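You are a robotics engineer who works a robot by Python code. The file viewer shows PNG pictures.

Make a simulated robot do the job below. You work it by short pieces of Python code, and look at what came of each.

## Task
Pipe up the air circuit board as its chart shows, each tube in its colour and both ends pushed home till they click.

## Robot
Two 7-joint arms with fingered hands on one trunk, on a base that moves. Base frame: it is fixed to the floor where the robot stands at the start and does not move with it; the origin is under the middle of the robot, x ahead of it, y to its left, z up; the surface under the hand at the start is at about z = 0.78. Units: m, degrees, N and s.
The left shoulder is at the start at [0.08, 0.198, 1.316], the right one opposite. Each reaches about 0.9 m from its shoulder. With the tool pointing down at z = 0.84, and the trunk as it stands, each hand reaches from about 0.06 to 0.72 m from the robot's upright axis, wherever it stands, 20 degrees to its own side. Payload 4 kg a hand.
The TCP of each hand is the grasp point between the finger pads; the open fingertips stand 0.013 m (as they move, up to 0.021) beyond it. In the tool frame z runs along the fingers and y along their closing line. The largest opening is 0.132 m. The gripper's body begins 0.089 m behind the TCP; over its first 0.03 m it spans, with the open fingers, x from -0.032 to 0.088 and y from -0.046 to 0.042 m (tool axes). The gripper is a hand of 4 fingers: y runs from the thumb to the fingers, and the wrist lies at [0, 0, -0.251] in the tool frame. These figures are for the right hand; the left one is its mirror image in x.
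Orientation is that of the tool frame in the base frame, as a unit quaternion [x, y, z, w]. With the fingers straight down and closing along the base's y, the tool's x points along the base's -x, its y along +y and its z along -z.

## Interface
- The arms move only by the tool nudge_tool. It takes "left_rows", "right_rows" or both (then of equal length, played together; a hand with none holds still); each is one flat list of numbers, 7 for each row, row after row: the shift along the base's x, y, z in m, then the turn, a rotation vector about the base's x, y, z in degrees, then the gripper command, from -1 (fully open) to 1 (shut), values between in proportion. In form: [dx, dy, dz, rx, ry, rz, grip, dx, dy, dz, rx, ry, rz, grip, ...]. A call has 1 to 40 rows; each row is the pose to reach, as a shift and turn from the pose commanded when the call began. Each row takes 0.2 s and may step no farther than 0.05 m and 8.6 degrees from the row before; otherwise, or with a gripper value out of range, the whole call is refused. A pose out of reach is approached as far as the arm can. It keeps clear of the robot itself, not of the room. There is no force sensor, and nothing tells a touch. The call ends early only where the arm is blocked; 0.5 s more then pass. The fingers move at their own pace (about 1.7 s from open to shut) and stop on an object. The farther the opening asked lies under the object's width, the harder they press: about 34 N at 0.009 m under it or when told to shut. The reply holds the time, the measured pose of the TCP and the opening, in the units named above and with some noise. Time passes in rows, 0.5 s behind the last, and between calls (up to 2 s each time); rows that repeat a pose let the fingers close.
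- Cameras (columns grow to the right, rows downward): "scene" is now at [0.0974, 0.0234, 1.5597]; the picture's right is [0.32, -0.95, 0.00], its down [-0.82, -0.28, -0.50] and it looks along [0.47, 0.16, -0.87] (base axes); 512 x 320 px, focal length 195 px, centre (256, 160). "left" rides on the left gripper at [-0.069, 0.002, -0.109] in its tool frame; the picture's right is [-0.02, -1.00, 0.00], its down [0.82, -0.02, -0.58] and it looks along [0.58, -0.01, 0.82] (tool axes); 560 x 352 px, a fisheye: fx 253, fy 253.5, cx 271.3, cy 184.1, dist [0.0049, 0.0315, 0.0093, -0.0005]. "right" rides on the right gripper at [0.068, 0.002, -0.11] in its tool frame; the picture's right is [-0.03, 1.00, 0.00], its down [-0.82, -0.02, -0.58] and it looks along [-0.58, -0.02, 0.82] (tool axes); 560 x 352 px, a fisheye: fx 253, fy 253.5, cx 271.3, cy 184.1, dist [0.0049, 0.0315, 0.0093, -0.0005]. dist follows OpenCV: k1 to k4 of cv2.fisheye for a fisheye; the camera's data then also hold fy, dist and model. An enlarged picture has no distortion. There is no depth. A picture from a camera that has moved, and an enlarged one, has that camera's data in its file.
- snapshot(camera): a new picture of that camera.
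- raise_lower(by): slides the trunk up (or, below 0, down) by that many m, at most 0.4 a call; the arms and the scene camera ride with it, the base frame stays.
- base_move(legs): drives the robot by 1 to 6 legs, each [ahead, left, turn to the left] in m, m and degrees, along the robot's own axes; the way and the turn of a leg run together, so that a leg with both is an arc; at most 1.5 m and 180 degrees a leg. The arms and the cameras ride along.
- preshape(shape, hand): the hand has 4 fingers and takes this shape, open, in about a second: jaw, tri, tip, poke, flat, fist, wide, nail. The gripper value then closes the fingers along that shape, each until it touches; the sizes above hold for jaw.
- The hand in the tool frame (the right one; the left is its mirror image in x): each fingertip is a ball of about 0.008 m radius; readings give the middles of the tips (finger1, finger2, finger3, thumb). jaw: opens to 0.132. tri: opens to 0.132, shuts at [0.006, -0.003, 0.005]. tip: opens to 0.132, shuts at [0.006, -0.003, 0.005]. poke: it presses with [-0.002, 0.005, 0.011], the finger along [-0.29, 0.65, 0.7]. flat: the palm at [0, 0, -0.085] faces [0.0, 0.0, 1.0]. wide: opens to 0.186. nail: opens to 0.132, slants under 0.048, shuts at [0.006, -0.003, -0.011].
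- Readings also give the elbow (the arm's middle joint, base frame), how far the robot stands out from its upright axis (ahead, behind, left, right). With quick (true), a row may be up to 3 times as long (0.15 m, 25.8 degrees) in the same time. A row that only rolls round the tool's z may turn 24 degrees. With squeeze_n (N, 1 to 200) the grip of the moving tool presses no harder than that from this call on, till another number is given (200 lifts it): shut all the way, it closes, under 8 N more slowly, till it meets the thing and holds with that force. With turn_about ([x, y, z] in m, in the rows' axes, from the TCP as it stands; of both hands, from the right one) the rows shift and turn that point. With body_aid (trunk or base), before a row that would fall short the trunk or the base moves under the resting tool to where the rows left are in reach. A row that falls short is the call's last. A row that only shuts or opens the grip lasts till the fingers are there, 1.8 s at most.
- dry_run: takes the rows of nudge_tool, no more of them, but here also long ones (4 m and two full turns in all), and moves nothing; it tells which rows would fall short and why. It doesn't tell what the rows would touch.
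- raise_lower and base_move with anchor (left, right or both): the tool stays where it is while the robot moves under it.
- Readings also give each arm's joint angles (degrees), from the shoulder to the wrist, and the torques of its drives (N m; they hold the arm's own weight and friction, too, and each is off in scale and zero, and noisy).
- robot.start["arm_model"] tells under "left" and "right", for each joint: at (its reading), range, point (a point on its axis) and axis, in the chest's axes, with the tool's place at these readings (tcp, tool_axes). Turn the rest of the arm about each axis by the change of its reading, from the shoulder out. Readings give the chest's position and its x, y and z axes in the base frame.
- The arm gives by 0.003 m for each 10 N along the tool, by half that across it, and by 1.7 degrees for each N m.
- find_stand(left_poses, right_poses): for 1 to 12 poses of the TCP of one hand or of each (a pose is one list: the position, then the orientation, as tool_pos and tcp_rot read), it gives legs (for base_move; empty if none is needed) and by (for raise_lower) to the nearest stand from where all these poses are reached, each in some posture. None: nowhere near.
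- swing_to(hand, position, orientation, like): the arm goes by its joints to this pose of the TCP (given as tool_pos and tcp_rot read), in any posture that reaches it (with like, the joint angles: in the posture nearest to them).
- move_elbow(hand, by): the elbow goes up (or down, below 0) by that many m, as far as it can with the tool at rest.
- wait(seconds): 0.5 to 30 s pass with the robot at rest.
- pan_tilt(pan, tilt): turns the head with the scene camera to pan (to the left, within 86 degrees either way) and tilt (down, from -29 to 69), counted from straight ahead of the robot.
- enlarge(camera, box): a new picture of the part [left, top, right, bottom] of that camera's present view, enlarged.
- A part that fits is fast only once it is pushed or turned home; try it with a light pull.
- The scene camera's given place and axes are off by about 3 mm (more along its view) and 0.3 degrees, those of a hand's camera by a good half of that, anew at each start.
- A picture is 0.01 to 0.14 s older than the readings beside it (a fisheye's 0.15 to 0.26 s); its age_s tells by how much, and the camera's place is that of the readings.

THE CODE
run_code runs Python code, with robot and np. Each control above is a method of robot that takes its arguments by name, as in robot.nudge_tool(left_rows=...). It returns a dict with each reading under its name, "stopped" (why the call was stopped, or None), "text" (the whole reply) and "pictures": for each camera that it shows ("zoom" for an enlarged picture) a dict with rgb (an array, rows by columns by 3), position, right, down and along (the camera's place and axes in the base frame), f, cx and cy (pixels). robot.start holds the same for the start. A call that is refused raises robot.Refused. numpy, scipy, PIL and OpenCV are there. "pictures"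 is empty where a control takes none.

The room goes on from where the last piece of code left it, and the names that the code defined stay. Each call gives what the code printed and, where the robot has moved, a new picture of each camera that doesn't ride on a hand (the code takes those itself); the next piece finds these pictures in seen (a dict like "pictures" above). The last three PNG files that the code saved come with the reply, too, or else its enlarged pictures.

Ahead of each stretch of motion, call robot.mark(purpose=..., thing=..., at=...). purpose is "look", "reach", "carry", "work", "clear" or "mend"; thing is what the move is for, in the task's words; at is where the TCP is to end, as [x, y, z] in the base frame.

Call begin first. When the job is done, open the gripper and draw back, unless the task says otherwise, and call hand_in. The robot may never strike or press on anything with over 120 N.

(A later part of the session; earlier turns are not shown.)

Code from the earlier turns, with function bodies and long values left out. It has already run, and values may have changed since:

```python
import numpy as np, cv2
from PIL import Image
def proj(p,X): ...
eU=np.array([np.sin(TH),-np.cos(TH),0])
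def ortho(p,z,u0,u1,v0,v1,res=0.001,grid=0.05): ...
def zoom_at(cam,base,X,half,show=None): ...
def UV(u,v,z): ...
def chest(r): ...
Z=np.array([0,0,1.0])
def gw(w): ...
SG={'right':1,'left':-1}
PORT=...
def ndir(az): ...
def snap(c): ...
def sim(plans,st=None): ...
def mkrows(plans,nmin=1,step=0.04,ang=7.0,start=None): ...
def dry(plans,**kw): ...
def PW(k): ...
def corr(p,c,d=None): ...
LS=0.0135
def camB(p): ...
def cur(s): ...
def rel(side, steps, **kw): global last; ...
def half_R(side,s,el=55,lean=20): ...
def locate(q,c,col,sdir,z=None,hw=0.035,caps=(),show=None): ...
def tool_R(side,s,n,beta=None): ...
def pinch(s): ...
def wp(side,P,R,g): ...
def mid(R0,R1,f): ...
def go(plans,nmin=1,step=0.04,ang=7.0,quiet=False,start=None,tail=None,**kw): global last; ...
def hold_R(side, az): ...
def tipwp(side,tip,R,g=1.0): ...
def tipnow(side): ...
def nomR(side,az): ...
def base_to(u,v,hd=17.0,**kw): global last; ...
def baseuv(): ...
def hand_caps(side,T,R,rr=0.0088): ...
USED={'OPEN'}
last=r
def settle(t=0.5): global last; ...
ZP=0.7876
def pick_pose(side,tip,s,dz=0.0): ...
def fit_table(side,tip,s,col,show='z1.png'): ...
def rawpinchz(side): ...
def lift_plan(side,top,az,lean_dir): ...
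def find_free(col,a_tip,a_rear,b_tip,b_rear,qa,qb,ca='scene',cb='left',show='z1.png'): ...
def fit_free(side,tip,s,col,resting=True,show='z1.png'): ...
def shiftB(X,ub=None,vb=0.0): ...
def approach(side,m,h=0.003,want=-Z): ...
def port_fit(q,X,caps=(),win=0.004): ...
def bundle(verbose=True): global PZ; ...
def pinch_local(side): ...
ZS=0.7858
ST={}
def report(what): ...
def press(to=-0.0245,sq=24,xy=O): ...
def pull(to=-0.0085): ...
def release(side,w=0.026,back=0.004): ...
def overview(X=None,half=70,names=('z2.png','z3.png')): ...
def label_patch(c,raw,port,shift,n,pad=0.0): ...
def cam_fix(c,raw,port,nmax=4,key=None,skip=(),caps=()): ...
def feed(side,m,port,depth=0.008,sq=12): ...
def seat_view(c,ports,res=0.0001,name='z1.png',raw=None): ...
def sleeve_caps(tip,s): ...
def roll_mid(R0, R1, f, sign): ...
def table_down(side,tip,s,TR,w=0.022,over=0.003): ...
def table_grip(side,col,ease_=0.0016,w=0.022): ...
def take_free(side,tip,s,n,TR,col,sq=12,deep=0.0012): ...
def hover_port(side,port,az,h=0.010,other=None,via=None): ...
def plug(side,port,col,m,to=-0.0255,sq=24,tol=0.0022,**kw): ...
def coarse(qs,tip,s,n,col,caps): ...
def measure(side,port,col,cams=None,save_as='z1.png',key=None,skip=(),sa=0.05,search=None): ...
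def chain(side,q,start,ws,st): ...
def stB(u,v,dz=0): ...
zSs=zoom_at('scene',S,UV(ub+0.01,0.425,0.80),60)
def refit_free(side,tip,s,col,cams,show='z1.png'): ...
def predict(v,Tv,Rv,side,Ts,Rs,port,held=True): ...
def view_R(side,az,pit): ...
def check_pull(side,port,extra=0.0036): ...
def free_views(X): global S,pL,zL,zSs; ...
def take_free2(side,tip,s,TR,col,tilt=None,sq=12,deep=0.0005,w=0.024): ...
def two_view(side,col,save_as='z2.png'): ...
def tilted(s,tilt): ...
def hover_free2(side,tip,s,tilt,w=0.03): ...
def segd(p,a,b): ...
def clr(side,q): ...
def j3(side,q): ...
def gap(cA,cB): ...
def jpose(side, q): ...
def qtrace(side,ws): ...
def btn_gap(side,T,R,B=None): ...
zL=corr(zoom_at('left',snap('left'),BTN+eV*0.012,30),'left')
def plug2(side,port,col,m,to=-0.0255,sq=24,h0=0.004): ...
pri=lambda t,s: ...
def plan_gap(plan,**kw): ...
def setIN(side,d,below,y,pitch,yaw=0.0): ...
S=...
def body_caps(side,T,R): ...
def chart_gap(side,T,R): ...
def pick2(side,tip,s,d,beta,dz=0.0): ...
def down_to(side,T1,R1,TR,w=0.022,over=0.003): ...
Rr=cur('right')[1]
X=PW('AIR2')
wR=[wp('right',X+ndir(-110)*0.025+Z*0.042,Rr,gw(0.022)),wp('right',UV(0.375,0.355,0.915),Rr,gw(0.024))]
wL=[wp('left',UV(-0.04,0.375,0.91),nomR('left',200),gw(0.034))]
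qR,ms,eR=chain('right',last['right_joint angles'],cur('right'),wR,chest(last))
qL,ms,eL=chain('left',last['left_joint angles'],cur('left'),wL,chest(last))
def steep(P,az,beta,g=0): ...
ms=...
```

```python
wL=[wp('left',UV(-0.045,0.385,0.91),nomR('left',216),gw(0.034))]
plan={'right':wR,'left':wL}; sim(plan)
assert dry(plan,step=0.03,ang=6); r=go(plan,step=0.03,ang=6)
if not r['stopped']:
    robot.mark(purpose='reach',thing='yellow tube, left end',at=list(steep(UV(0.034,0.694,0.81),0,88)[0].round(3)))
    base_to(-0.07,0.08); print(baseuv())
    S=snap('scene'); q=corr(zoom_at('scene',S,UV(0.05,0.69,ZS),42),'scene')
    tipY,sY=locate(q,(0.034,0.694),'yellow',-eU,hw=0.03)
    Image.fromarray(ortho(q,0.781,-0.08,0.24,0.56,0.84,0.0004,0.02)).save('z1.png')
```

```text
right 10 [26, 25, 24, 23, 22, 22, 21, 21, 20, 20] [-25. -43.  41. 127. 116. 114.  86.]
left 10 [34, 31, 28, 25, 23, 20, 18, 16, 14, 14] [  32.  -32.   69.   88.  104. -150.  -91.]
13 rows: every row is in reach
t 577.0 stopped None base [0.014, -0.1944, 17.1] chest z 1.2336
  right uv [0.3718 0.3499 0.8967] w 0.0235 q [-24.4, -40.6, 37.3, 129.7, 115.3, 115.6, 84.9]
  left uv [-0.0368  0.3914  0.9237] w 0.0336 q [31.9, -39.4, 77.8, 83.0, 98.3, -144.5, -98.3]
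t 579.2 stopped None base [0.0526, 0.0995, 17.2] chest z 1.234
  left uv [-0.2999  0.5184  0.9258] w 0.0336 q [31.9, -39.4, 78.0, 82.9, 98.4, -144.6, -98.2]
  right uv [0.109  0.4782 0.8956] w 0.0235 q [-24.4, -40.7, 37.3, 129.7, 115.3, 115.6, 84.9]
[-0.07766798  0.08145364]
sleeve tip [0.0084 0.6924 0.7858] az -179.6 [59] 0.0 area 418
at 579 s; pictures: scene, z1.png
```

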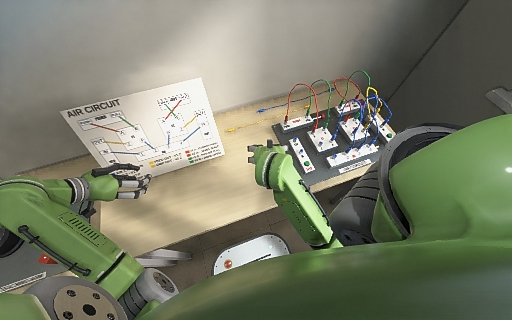

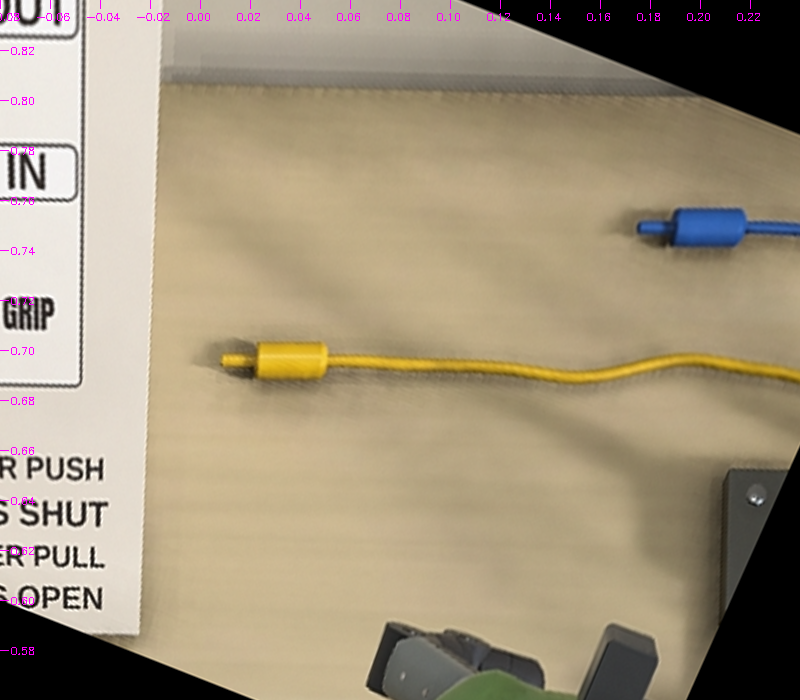

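```python
T,R=cur('right'); C=T+R.apply([-0.05,0,-0.13]); pL=snap('left'); S=snap('scene')
za=corr(zoom_at('left',pL,C,50),'left'); zb=corr(zoom_at('scene',S,C,45),'scene'); ims=[]
for q in (za,zb):
    im=cv2.resize(np.clip((q['rgb']/255.)**0.7*255,0,255).astype(np.uint8),None,fx=1.5,fy=1.5,interpolation=cv2.INTER_CUBIC)
    for x in (0,-0.02,-0.04,-0.06,-0.08):
        for z in (-0.08,-0.10,-0.12,-0.14,-0.16,-0.18,-0.20):
            a=np.array(proj(q,T+R.apply([x,0,z])))*1.5; cv2.circle(im,tuple(int(k) for k in a),2,(255,0,255) if x!=-0.06 else (0,255,255),-1)
            if x==-0.08: cv2.putText(im,'%d'%(z*1000),(int(a[0])+4,int(a[1])),0,0.4,(255,255,0),1)
    ims.append(im)
Image.fromarray(ims[0]).save('z1.png'); Image.fromarray(ims[1]).save('z2.png')
```

```text
at 579 s; pictures: z1.png, z2.png
```

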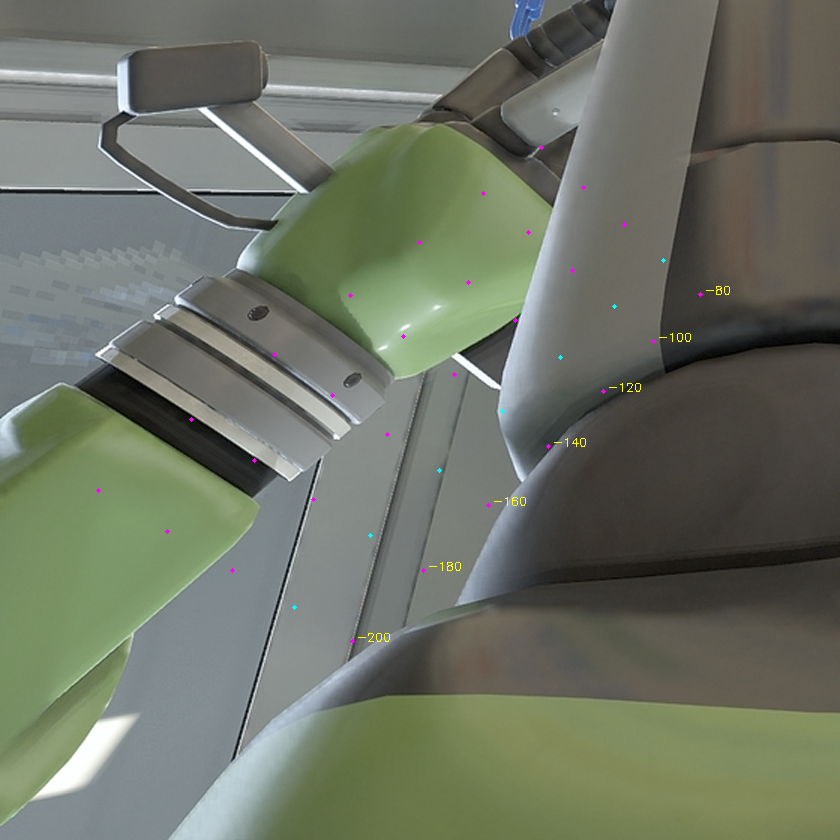

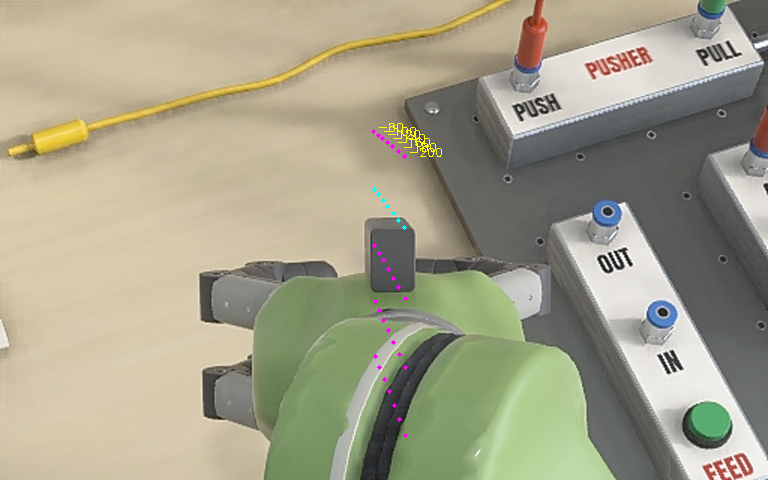

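```python
_bc=body_caps
def body_caps(side,T,R): return _bc(side,T,R)+[(T+R.apply([-SG[side]*0.045,0,z]),0.012) for z in (-0.10,-0.115,-0.13)]
def steep_on(tip,s,d,beta,dz=0.0,g=0):
    P=tip-s*(LS+d); P=np.array([P[0],P[1],ZP+dz]); return wp('right',P,tool_R('right',-s,Z,np.radians(beta)),g)
W=steep_on(tipY,sY,0.018,88,0.02,gw(0.022)); R0=cur('right')[1]
plan={'right':[wp('right',UV(0.085,0.61,0.875),mid(R0,W[1],0.8),gw(0.024)),W]}
_,tr=mkrows(plan); cg=[round(chart_gap('right',P,Q)*1000) for P,Q in zip(*tr['right'])]; print(cg)
sim(plan); assert min(cg)>12 and dry(plan); r=go(plan); settle()
tipY,sY,TR,info=fit_table('right',tipY,sY,'yellow')
p=snap('right'); Image.fromarray(cv2.resize(p['rgb'],None,fx=2,fy=2,interpolation=cv2.INTER_CUBIC)).save('z2.png'); pW1=p
```

```text
[163, 157, 150, 143, 137, 131, 126, 121, 116, 112, 109, 106, 103, 100, 85, 57, 37, 25, 21]
right 19 [20, 22, 24, 26, 29, 32, 32, 32, 30, 27, 25, 24, 23, 22, 24, 27, 32, 32, 31] [-10.  28.  29.  44. 133. 127. -37.]
19 rows: every row is in reach
t 583.2 stopped None base [0.0526, 0.0998, 17.2] chest z 1.2332
  right uv [0.0571 0.6964 0.798 ] w 0.0223 q [-9.3, 24.5, 38.5, 36.6, 134.6, 124.4, -36.4]
sleeve tip [0.0075 0.6949 0.7858] az 179.6 [51] 0.0 [-0.21] cam-reading [-0.2  0.9  1.6]
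at 584 s; pictures: scene, z1.png, z2.png
```

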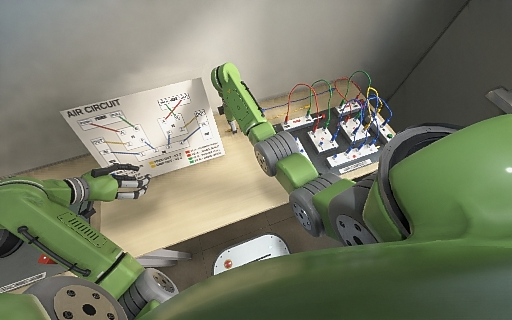

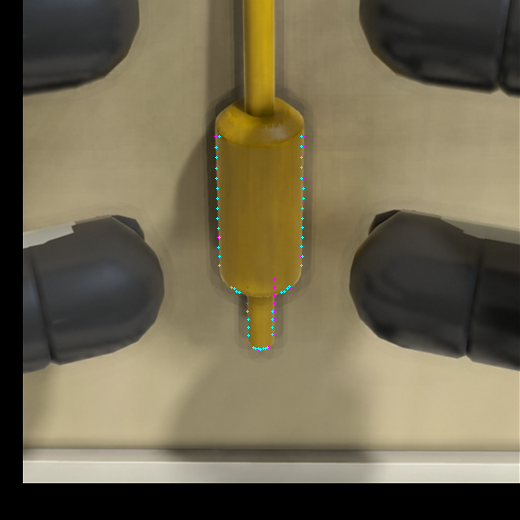

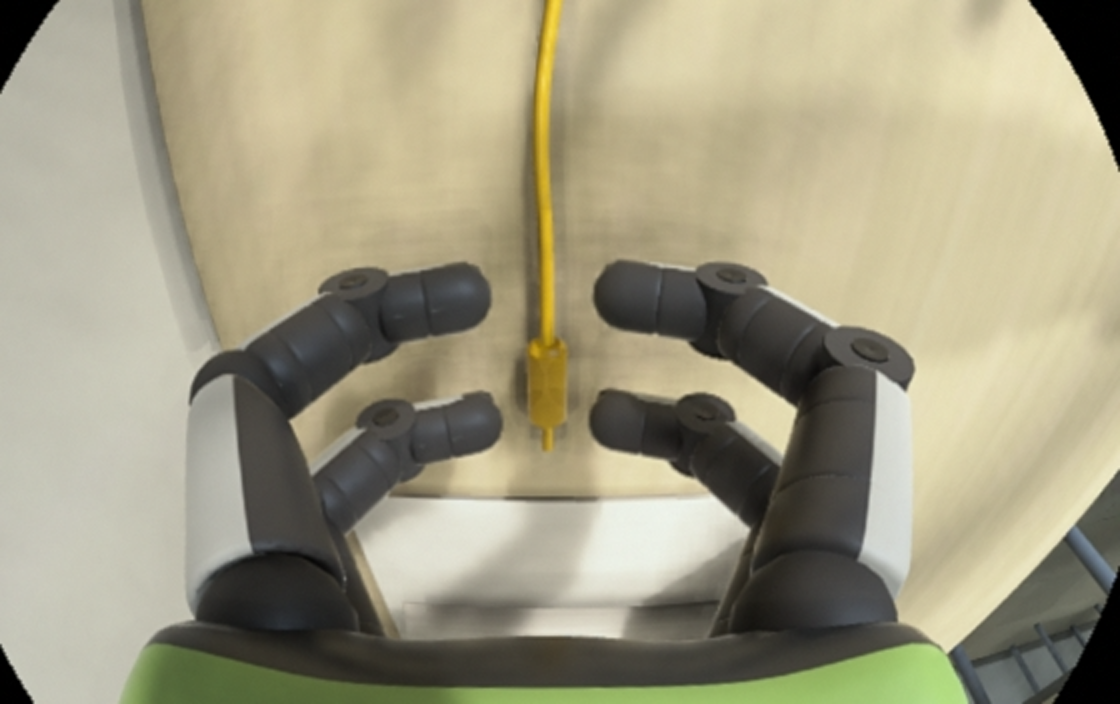

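```python
W=steep_on(tipY,sY,0.016,88)
dz,F=down_to('right',W[0],W[1],TR,w=0.02,over=0.001)
if dz<0.0025:
    rel('right',[(Z*0.0008,gw(0.02)),(Z*0.0008,1.0)],squeeze_n=6); tp=[t[1] for t in last['right_fingertips']]; print('tips',tp)
    ws=[steep(UV(0.040,0.68,0.797),3,88,1.0),steep(UV(0.035,0.61,0.80),18,88,1.0),steep(UV(0.0,0.53,0.80),32,86,1.0),steep(UV(-0.07,0.475,0.80),32,85,1.0),steep(UV(-0.135,0.44,0.796),28,85,1.0)]
    plan={'right':ws}; _,tr=mkrows(plan,step=0.022,ang=5); cg=[round(chart_gap('right',P,Q)*1000) for P,Q in zip(*tr['right'])]; print(cg)
    if tp[1]-tp[2]>0.02 and min(cg)>10 and dry(plan,step=0.022,ang=5):
        robot.mark(purpose='carry',thing='yellow tube, drawn out from behind the board',at=list(ws[-1][0].round(3)))
        go(plan,step=0.022,ang=5); settle(); print(last['right_fingertips'])
        S=snap('scene'); q=corr(zoom_at('scene',S,UV(0.08,0.6,ZS),70),'scene'); Image.fromarray(ortho(q,ZS,-0.2,0.36,0.36,0.8,0.0006,0.04)).save('z1.png')
        p=snap('right'); Image.fromarray(cv2.resize(p['rgb'],None,fx=2,fy=2,interpolation=cv2.INTER_CUBIC)).save('z2.png')
```

```text
down: pinch raw z 0.7882 err [-0.4 -0.8  0.3] force [-0.3 -0.  -2.4] tips [0.0179, 0.017, -0.0179, -0.0182] None
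tips [0.0071, 0.0124, -0.0132, -0.0074]
[17, 19, 20, 28, 26, 15, 6, 16, 22, 29, 40, 52, 62, 71, 79, 85, 87]
at 587 s; pictures: scene
```

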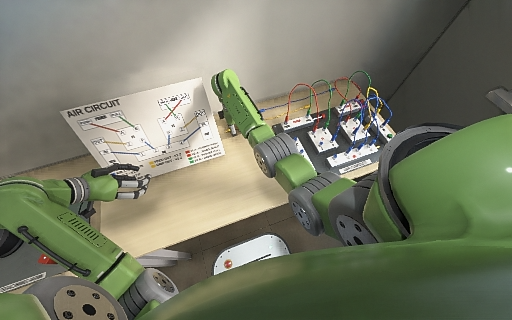

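```python
ws=[steep(UV(0.042,0.68,0.797),3,88,1.0),steep(UV(0.046,0.61,0.80),12,88,1.0),steep(UV(0.025,0.53,0.80),25,86,1.0),steep(UV(-0.05,0.475,0.80),30,85,1.0),steep(UV(-0.13,0.44,0.796),28,85,1.0)]
plan={'right':ws}; _,tr=mkrows(plan,step=0.022,ang=5); cg=[round(chart_gap('right',P,Q)*1000) for P,Q in zip(*tr['right'])]; print(cg)
if min(cg)>14 and dry(plan,step=0.022,ang=5):
    robot.mark(purpose='carry',thing='yellow tube, drawn out from behind the board',at=list(ws[-1][0].round(3)))
    go(plan,step=0.022,ang=5); settle(); print(last['right_fingertips'])
    S=snap('scene'); q=corr(zoom_at('scene',S,UV(0.08,0.6,ZS),70),'scene'); Image.fromarray(ortho(q,ZS,-0.2,0.36,0.36,0.8,0.0006,0.04)).save('z1.png')
    p=snap('right'); Image.fromarray(cv2.resize(p['rgb'],None,fx=2,fy=2,interpolation=cv2.INTER_CUBIC)).save('z2.png')
```

```text
[18, 23, 26, 32, 41, 37, 29, 28, 32, 40, 41, 50, 59, 67, 74, 81, 86, 87]
18 rows: every row is in reach
t 591.1 stopped None base [0.0526, 0.0998, 17.2] chest z 1.2367
  right uv [-0.1118  0.4495  0.7876] w 0.0003 q [-43.3, -21.7, 64.4, 64.8, 121.7, 139.4, -40.6]
[[0.018, 0.0072, -0.0095], [-0.0176, 0.0104, -0.011], [-0.0185, -0.0121, -0.0108], [0.0193, -0.0081, -0.0103]]
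at 592 s; pictures: scene, z1.png, z2.png
```

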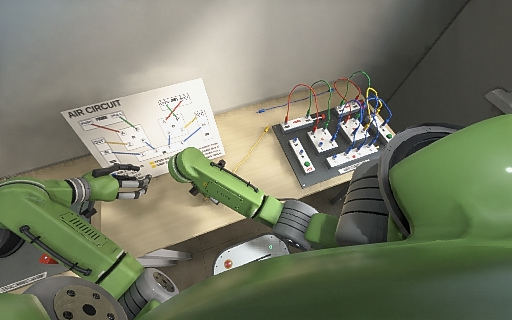

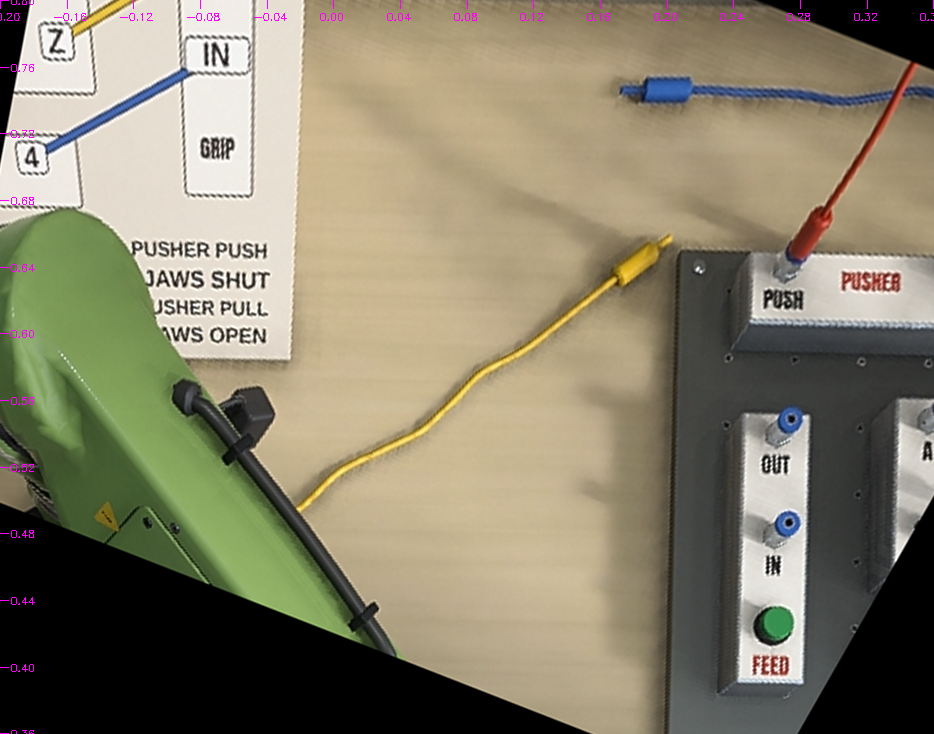

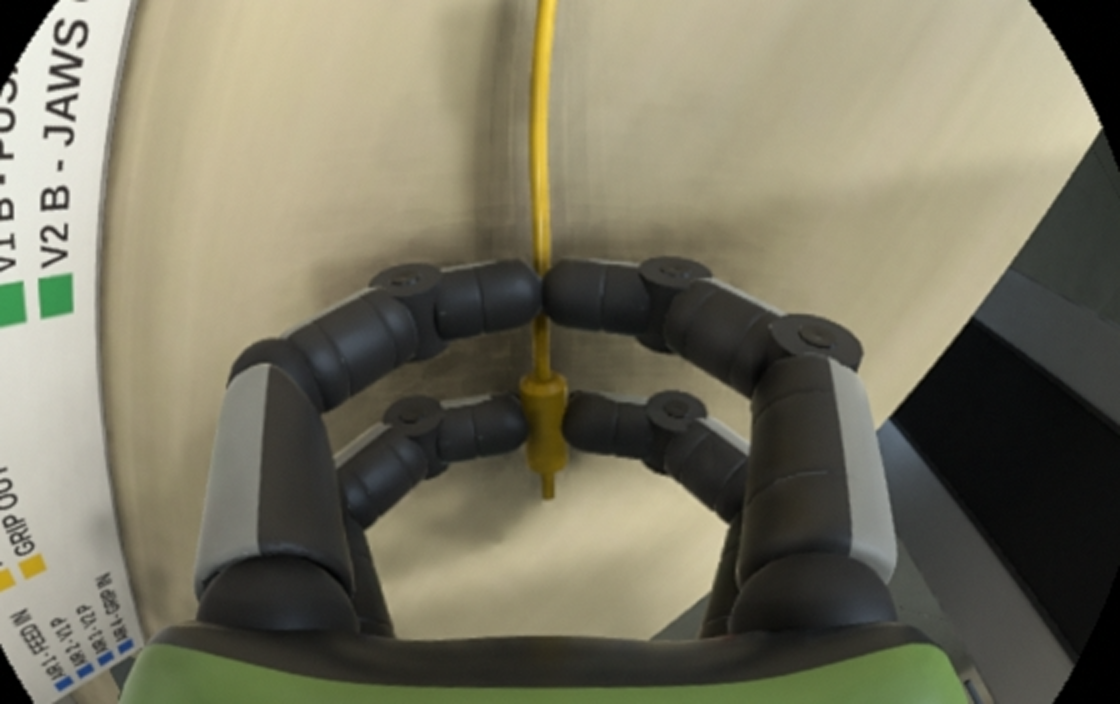

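```python
b=baseuv(); base_to(b[0]-0.042,b[1]-0.033,hd=last['robot x, y, heading'][2]); print(baseuv(),rawpinchz('right'))
robot.mark(purpose='clear',thing='yellow tube, left end',at=list((cur('right')[0]+Z*0.03).round(3)))
dzz=0.7905-rawpinchz('right'); rel('right',[(Z*dzz*0.6,1.0),(Z*dzz,1.0),(Z*dzz,gw(0.024))])
S=snap('scene'); q=corr(zoom_at('scene',S,UV(0.08,0.6,ZS),70),'scene'); Image.fromarray(ortho(q,ZS,-0.2,0.36,0.36,0.8,0.0006,0.04)).save('z1.png')
q=corr(zoom_at('scene',S,UV(0.14,0.61,ZS),42),'scene'); tipP,sP=locate(q,(0.14,0.608),'yellow',ndir(38),hw=0.035,show='z2.png')
```

```text
t 593.3 stopped None base [0.0073, 0.1232, 17.7] chest z 1.2371
  left uv [-0.3448  0.4874  0.9247] w 0.0336 q [31.9, -39.2, 77.3, 83.1, 98.0, -144.1, -98.7]
  right uv [-0.1549  0.4161  0.7878] w 0.0003 q [-43.5, -21.7, 64.4, 64.8, 121.5, 139.3, -40.6]
[-0.11451715  0.0460147 ] 0.7976586592949965
sleeve tip [0.1603 0.6263 0.7858] az 38.9 [53] 0.0 area 392
at 595 s; pictures: scene, z1.png, z2.png
```

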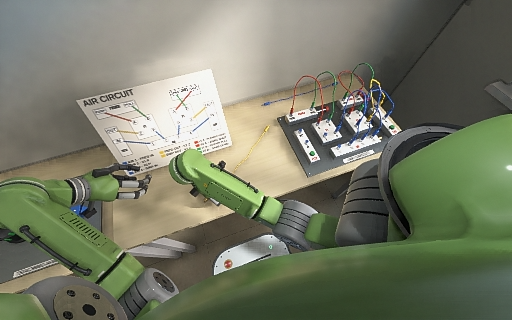

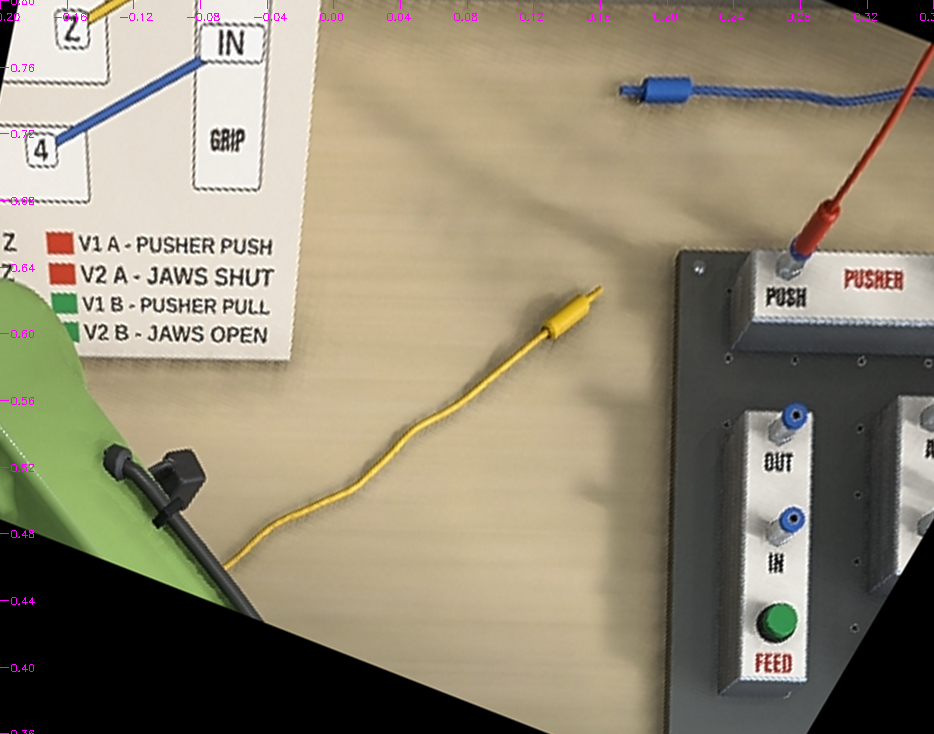

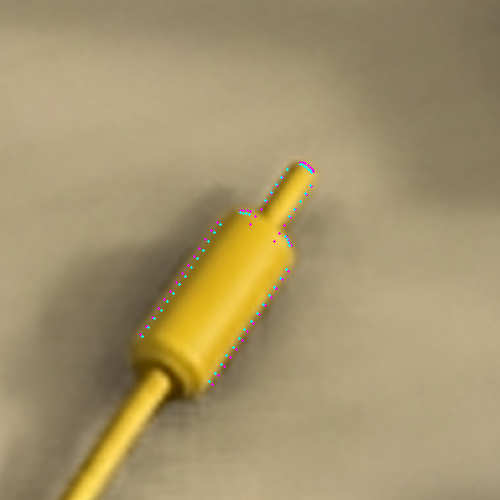

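```python
T1,R1=pick_pose('right',tipP,sP,0.022); R0=cur('right')[1]; P0=pinch('right')
plan={'right':[wp('right',P0+Z*0.03+ndir(30)*0.006,R0,gw(0.024)),wp('right',UV(0.02,0.495,0.835),mid(R0,R1,0.6),gw(0.024)),(T1,R1,gw(0.022))]}
_,tr=mkrows(plan); cg=[round(chart_gap('right',P,Q)*1000) for P,Q in zip(*tr['right'])]; print(cg, [round(float((P+Q.apply(pinch_local('right')))[2]),3) for P,Q in zip(*tr['right'])], round(chart_gap('right',*pick_pose('right',tipP,sP))*1000))
robot.mark(purpose='reach',thing='yellow tube, right end',at=list(T1.round(3)))
sim(plan); assert min(cg)>12 and dry(plan,step=0.035); r=go(plan,step=0.035); settle()
tipP,sP,TR,info=fit_table('right',tipP,sP,'yellow')
p=snap('right'); Image.fromarray(cv2.resize(p['rgb'],None,fx=2,fy=2,interpolation=cv2.INTER_CUBIC)).save('z2.png')
```

```text
[108, 110, 103, 93, 83, 74, 67, 59, 59, 72, 76, 76] [0.8, 0.817, 0.823, 0.826, 0.829, 0.832, 0.833, 0.828, 0.822, 0.816, 0.811, 0.81] 70
right 12 [24, 20, 20, 21, 24, 28, 33, 41, 49, 53, 56, 57] [-14.  -9.  35.  78. 106.  97. -57.]
13 rows: every row is in reach
t 598.4 stopped None base [0.0075, 0.1231, 17.7] chest z 1.2367
  right uv [0.1488 0.6178 0.8177] w 0.0232 q [-13.8, -19.4, 56.2, 62.8, 108.2, 91.7, -52.1]
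sleeve tip [0.1592 0.6276 0.7858] az 38.0 [55] 0.03 [-0.18] cam-reading [-1.3 -0.3  0.3]
at 599 s; pictures: scene, z1.png, z2.png
```

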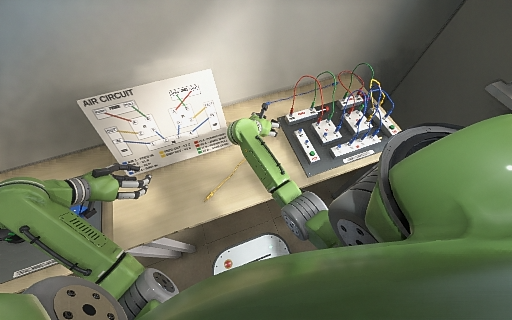

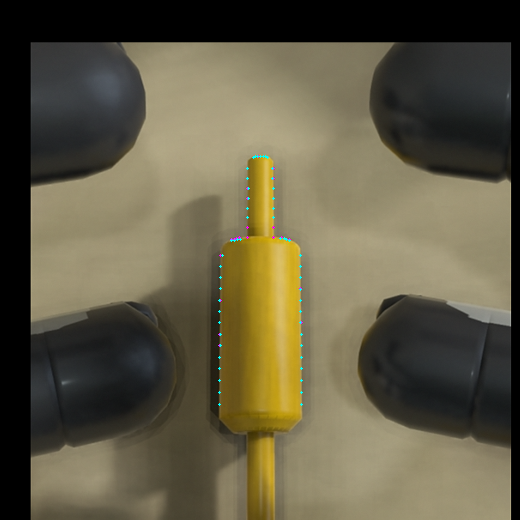

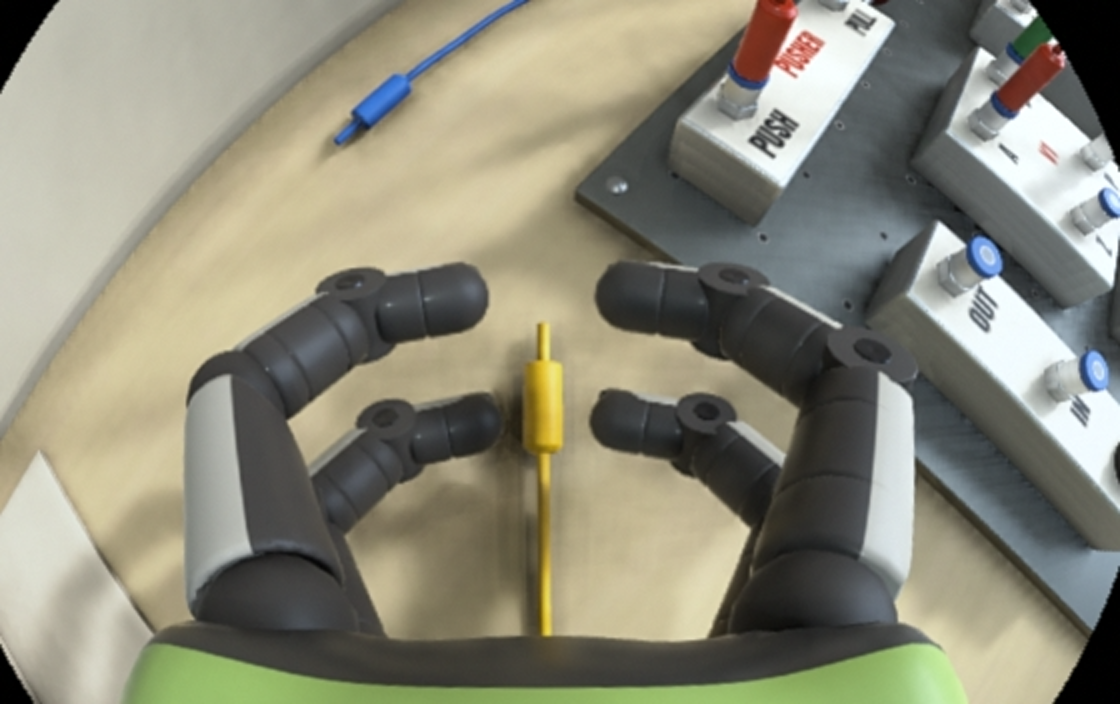

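```python
pW2=p
dz,F=table_down('right',tipP,sP,TR,over=0.0025)
if dz<0.0014: table_grip('right','yellow')
ub=baseuv()[0]; top=UV(ub+0.198,0.52,1.035)
plan=lift_plan('right',top,-82,sP); sim(plan); print(qtrace('right',plan['right'])[:,:2].round().T)
_,tr=mkrows(plan); print([round(chart_gap('right',P,Q)*1000) for P,Q in zip(*tr['right'])])
```

```text
down: pinch raw z 0.7895 err [ 0.7 -0.8  3.1] force [-1.9  0.9 -5.5] tips [0.0191, 0.0199, -0.0192, -0.0207] None
shut: pinch raw z 0.7892 tips [0.0047, 0.0123, -0.0113, -0.0064]
tips [0.005, 0.012, -0.0112, -0.0064]
right d=19.4 below=6.4 y=0.4 pitch=1.1 yaw=0.4 [26] 0.17 [-0.03]
right 25 [43, 43, 43, 42, 40, 32, 27, 25, 23, 22, 22, 21, 21, 21, 21, 21, 21, 21, 21, 22, 22, 23, 23, 24, 24] [  4. -28.  60. 116. 135. 140.  29.]
[[-14. -13. -11. -10.  -8.  -6.  -4.  -3.  -1.   1.   2.   3.   4.   4.
    4.   5.   5.   6.   6.   7.   7.   7.   8.   8.   8.   8.   9.   9.
    9.   9.   9.   9.   9.   9.   8.   8.   8.   7.   6.   6.   5.   4.
    4.]
 [-16. -15. -15. -14. -13. -12. -11.  -9.  -9.  -8.  -8.  -8.  -9. -10.
  -11. -12. -13. -14. -15. -16. -16. -17. -18. -19. -19. -20. -20. -21.
  -22. -22. -22. -23. -23. -24. -24. -25. -25. -26. -26. -27. -27. -28.
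  -28.]]
[78, 87, 96, 98, 101, 105, 110, 115, 120, 126, 131, 136, 142, 148, 154, 160, 165, 169, 173, 178, 183, 188, 192, 196, 197]
at 603 s; pictures: scene, z1.png
```

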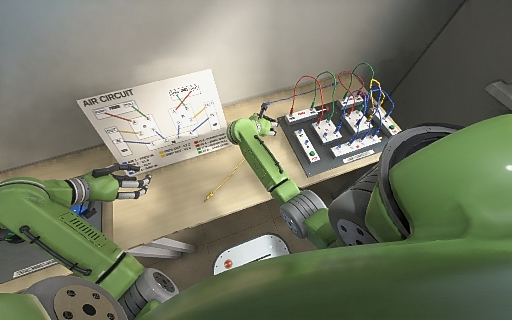

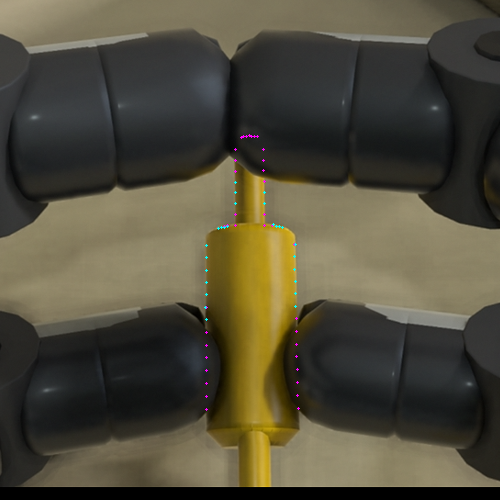

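```python
top=UV(ub+0.19,0.525,1.035); P0=pinch('right')
plan={'right':[wp('right',P0+(top-P0)*np.array([0.7,0.6,0.38]),half_R('right',ndir(25),el=45,lean=12),1.0),wp('right',top,nomR('right',-85),1.0)]}
Q=qtrace('right',plan['right']); print(Q[:,0].max(),Q[-1].round())
robot.mark(purpose='carry',thing='yellow tube',at=list(plan['right'][-1][0].round(3)))
sim(plan); assert Q[:,0].max()<7 and dry(plan,step=0.025,ang=6.5); go(plan,step=0.025,ang=6.5); settle()
print(last['right_fingertips'])
free_views(UV(-0.06,0.48,0.80))
```

```text
5.517797351129787 [ -0. -28.  61. 115. 131. 139.  33.]
right 24 [43, 43, 43, 42, 36, 28, 22, 21, 20, 20, 19, 19, 19, 19, 19, 20, 21, 21, 22, 23, 23, 24, 25, 25] [ -0. -28.  60. 115. 131. 139.  33.]
26 rows: every row is in reach
t 608.8 stopped None base [0.0076, 0.1231, 17.7] chest z 1.2374
  right uv [0.0783 0.5195 1.016 ] w 0.0021 q [0.7, -28.1, 61.2, 115.2, 131.2, 139.3, 32.8]
[[0.0173, 0.005, -0.0104], [-0.0177, 0.012, -0.0109], [-0.0175, -0.0112, -0.0112], [0.0193, -0.0064, -0.0106]]
(320, 512, 3) (560, 560, 3)
at 611 s; pictures: scene, z1.png, z2.png
```

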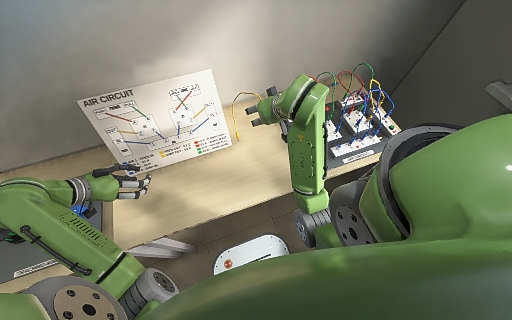

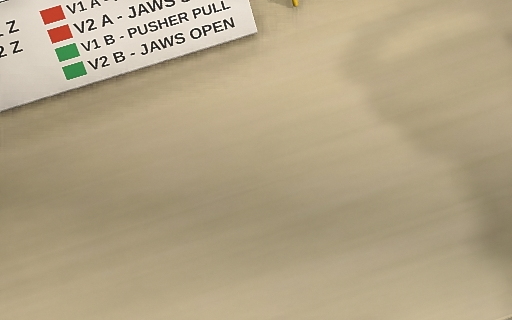

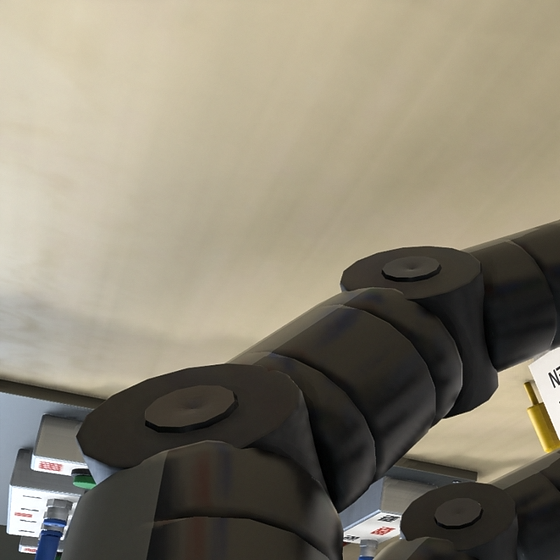

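```python
overview(UV(0.02,0.58,0.92),50)
```

```text
at 611 s; pictures: z2.png, z3.png
```

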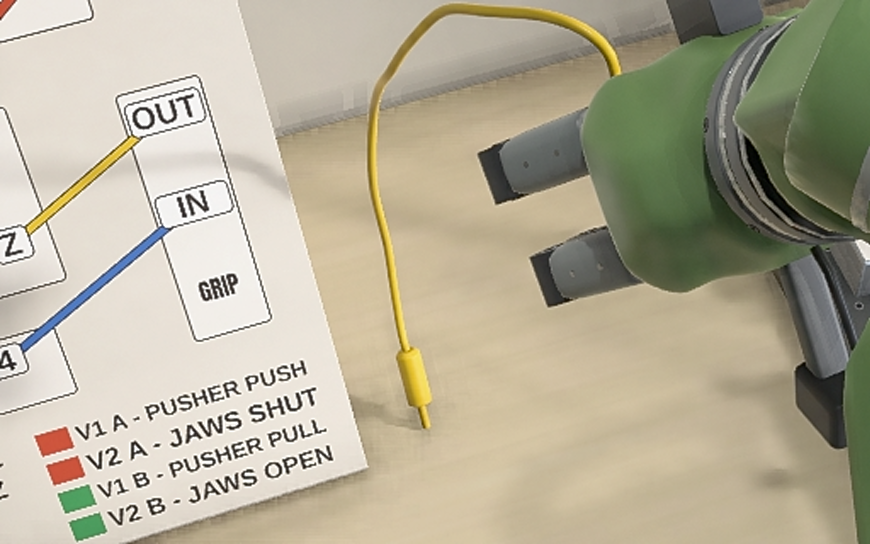

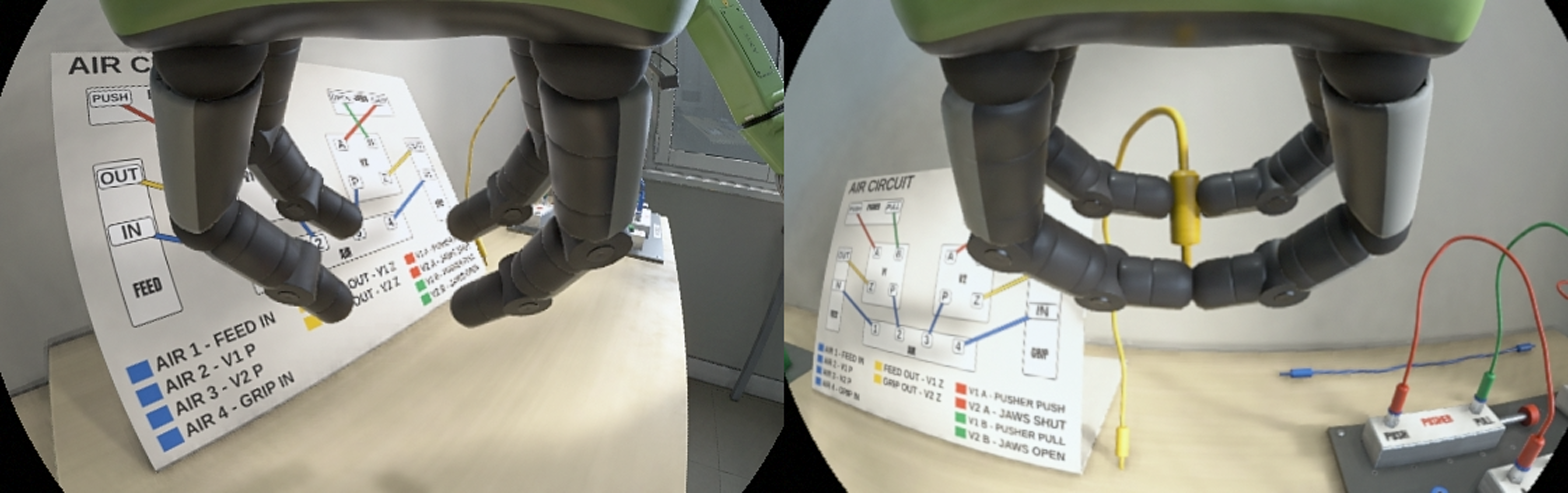

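```python
base_to(0.03,0.025); settle(); print(baseuv())
free_views(UV(0.06,0.58,0.80))
```

```text
t 612.8 stopped None base [0.0359, -0.0195, 17.4] chest z 1.2383
  left uv [-0.1975  0.4646  0.9253] w 0.0336 q [31.9, -39.2, 77.0, 83.3, 97.8, -144.0, -98.9]
  right uv [0.2229 0.4982 1.0157] w 0.002 q [0.8, -28.1, 61.2, 115.2, 131.3, 139.3, 32.7]
[0.02969388 0.02792084]
(320, 512, 3) (560, 560, 3)
at 613 s; pictures: scene, z1.png, z2.png
```

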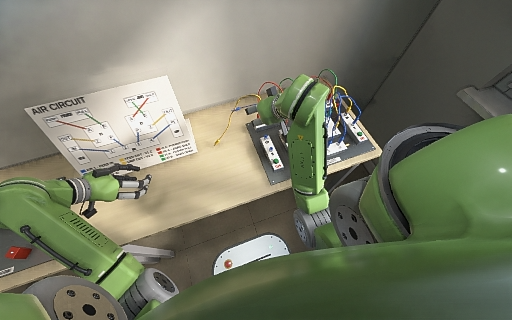

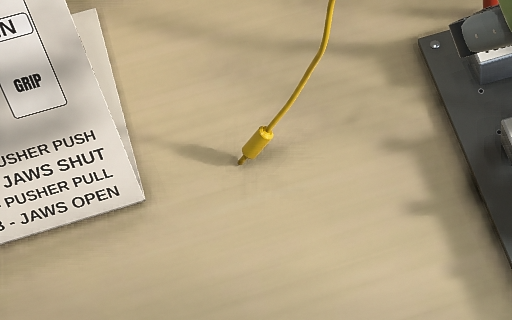

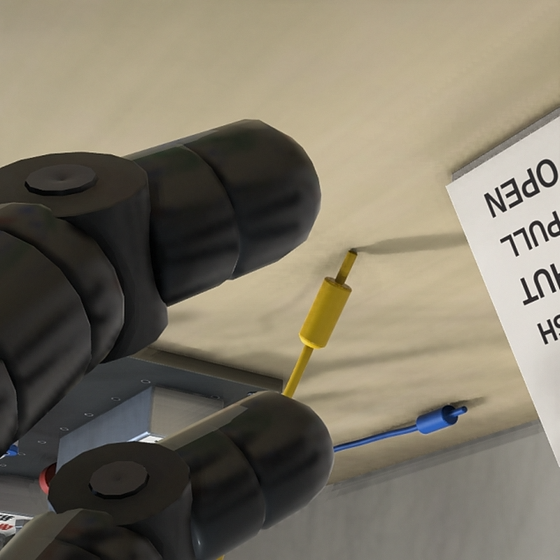

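```python
tipL,sL=find_free('yellow',(239,164),(268,130),(354,250),(310,346),zSs,zL,show='z2.png')
tl_=np.degrees(np.arccos(-sL[2])); plan=hover_free2('left',tipL,sL,min(tl_+2,45)); sim(plan)
_,tr=mkrows(plan); cg=[round(chart_gap('left',P,Q)*1000) for P,Q in zip(*tr['left'])]; print(cg)
if dry(plan) and min(cg)>14:
    robot.mark(purpose='reach',thing='yellow tube, other end',at=list(plan['left'][-1][0].round(3)))
    go(plan); settle(); s_a=sL.copy()
    tipL,sL,TR=fit_free('left',tipL,sL,'yellow')
```

```text
free end [0.0463 0.5945 0.7789] [-0.649  0.045 -0.759] [51, 59] 0.26 tri res [0.0005 0.0005]
tilt of sleeve 40.6 tool dir [-0.08  0.01 -1.  ] n [-0.73  0.05  0.68]
left 11 [18, 19, 20, 20, 21, 22, 24, 26, 28, 30, 30] [ -26.   27.   36.   41.   45. -134. -108.]
[136, 119, 98, 77, 57, 36, 17, 16, 42, 58, 58]
11 rows: every row is in reach
t 616.6 stopped None base [0.0359, -0.0193, 17.4] chest z 1.2377
  left uv [0.068  0.594  0.8325] w 0.0303 q [-26.7, 25.3, 38.0, 41.2, 45.8, -134.8, -107.1]
free end [0.0451 0.5938 0.7808] [-0.656  0.051 -0.753] moved [-1.2 -0.7  1.9] [53] 0.11 [-0.95] cam-reading [-1.   0.8  0.1]
at 617 s; pictures: scene, z2.png, z1.png
```

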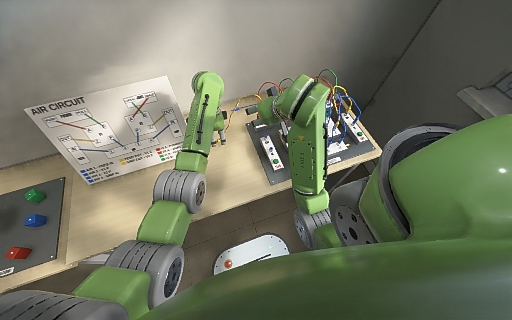

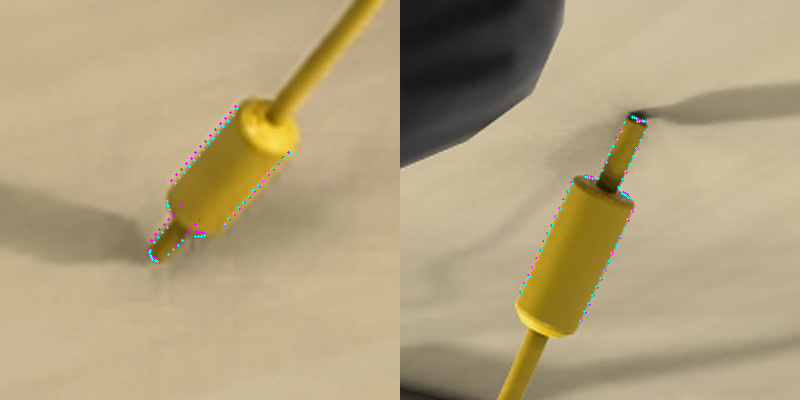

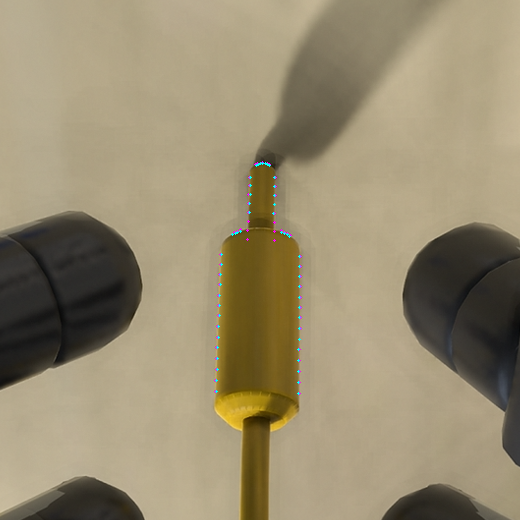

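```python
sA=0.7*sL+0.3*s_a; sA/=np.linalg.norm(sA)
take_free2('left',tipL,sA,TR,'yellow',tilt=41,deep=0.0,w=0.022)
setIN('left',16.5,-0.5,1.0,1); setIN('right',19.4,3.4,0.4,0.5)
AZL=190
for UB,VB in [(0.12,-0.01),(0.10,0.0)]:
    st,d=stB(UB,VB)
    wL=[tipwp('left',tipnow('left')+Z*0.045+eU*0.01,mid(cur('left')[1],hold_R('left',AZL),0.35)),tipwp('left',UV(0.195,0.512,0.885)-d,hold_R('left',AZL))]
    wR=[tipwp('right',UV(0.30,0.41,0.92)-d,view_R('right',-100,5))]
    qL,ms,eL=chain('left',last['left_joint angles'],cur('left'),wL,chest(last)); print(UB,VB,'L',ms,qL.round())
    q,ms,e=chain('left',qL,(eL[0]+d,eL[1]),[tipwp('left',PW('FOUT')+Z*0.01,hold_R('left',AZL)),tipwp('left',PW('FOUT')-Z*0.026,hold_R('left',AZL))],st); print('  ',ms,q.round())
    qR,ms,eR=chain('right',last['right_joint angles'],cur('right'),wR,chest(last)); print('R',ms,qR.round(),qtrace('right',wR)[:,0].round())
    q,ms,e=chain('right',qR,(eR[0]+d,eR[1]),[tipwp('right',PW('V1Z')+Z*0.024,hold_R('right',-112)),tipwp('right',PW('V1Z')-Z*0.026,hold_R('right',-112))],st); print('  ',ms,q.round())
    print('gap',plan_gap({'left':wL,'right':wR})); _,tr=mkrows({'left':wL}); print([round(chart_gap('left',P,Q)*1000) for P,Q in zip(*tr['left'])])
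Ts,Rs,_=tipwp('left',PW('FOUT')+Z*0.004,hold_R('left',AZL))
for u,v,z,az,pit in [(0.30,0.41,0.92,-100,5),(0.30,0.415,0.915,-102,7)]:
    Tv,Rv,_=tipwp('right',UV(u,v,z),view_R('right',az,pit)); print(predict('right',Tv,Rv,'left',Ts,Rs,'FOUT'),gap(hand_caps('left',Ts+Z*0.02,Rs),hand_caps('right',Tv,Rv)))
def fixed_caps(skip=()):
    c=[]
    for k in PORT:
        if k in skip: continue
        c+=[(PW(k)-Z*h,0.0068) for h in (0.0068,0.012)]
        if k in USED: c+=[(PW(k)+Z*h,0.006) for h in (0.004,0.01,0.016,0.022)]+[(PW(k)+Z*h,0.002) for h in np.arange(0.03,0.06,0.004)]
    return c
for az in (-100,-106,-112,-118): print(az,round(gap(hand_caps('right',*tipwp('right',PW('V1Z')-Z*0.017,hold_R('right',az))[:2]),fixed_caps(('V1Z',)))*1000,1),[ (k,round(gap(hand_caps('right',*tipwp('right',PW('V1Z')-Z*0.017,hold_R('right',az))[:2]),fixed_caps([j for j in PORT if j!=k]))*1000,1)) for k in ('V1P','AIR1','AIR2')])
```

```text
tips [0.0121, 0.0069, -0.0067, -0.0144]
left d=17.8 below=2.8 y=-1.4 pitch=1.9 yaw=1.8 [45] 0.41 [0.18]
0.12 -0.01 L [35, 33, 32, 32, 34, 36, 38, 39] [ -15.    2.   49.   71.   79. -125.  -97.]
   [41, 46, 53, 56, 58] [ -22.   10.   32.   69.   66. -106. -108.]
R [28, 22, 16, 13, 13] [-20. -41.  37. 134. 126. 107.  78.] [ -1.  -3.  -6. -11. -15. -19. -20.]
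   [16, 22, 29, 33, 34, 33] [-12. -30.  31. 112. 131.  94.  93.]
gap [0.149 0.132 0.12  0.107 0.089 0.074 0.068 0.066]
[54, 57, 64, 77, 85, 96, 105, 109]
0.1 0.0 L [35, 33, 32, 32, 34, 37, 40, 41] [ -18.    1.   49.   72.   77. -123.  -95.]
   [43, 48, 54, 58, 58] [ -24.   10.   32.   69.   64. -105. -107.]
R [28, 21, 13, 9, 8] [-14. -42.  33. 139. 131. 105.  75.] [ -0.  -2.  -4.  -7. -10. -13. -14.]
   [11, 18, 26, 30, 31, 30] [ -8. -32.  30. 114. 134.  92.  90.]
gap [0.15  0.136 0.126 0.112 0.092 0.076 0.069 0.066]
[54, 57, 65, 81, 97, 113, 125, 130]
... ... ... xxx OOO px [333. 103.] dist 0.279 az -85 el 27 0.052841542296048635
... ... ... xxx OOO px [337. 100.] dist 0.271 az -86 el 25 0.04729264365826913
-100 5.9 [('V1P', np.float64(5.9)), ('AIR1', np.float64(8.0)), ('AIR2', np.float64(18.7))]
-106 3.9 [('V1P', np.float64(8.9)), ('AIR1', np.float64(3.9)), ('AIR2', np.float64(23.4))]
-112 1.4 [('V1P', np.float64(12.2)), ('AIR1', np.float64(1.4)), ('AIR2', np.float64(29.3))]
-118 0.7 [('V1P', np.float64(15.6)), ('AIR1', np.float64(0.7)), ('AIR2', np.float64(34.4))]
at 620 s; pictures: scene, z2.png
```

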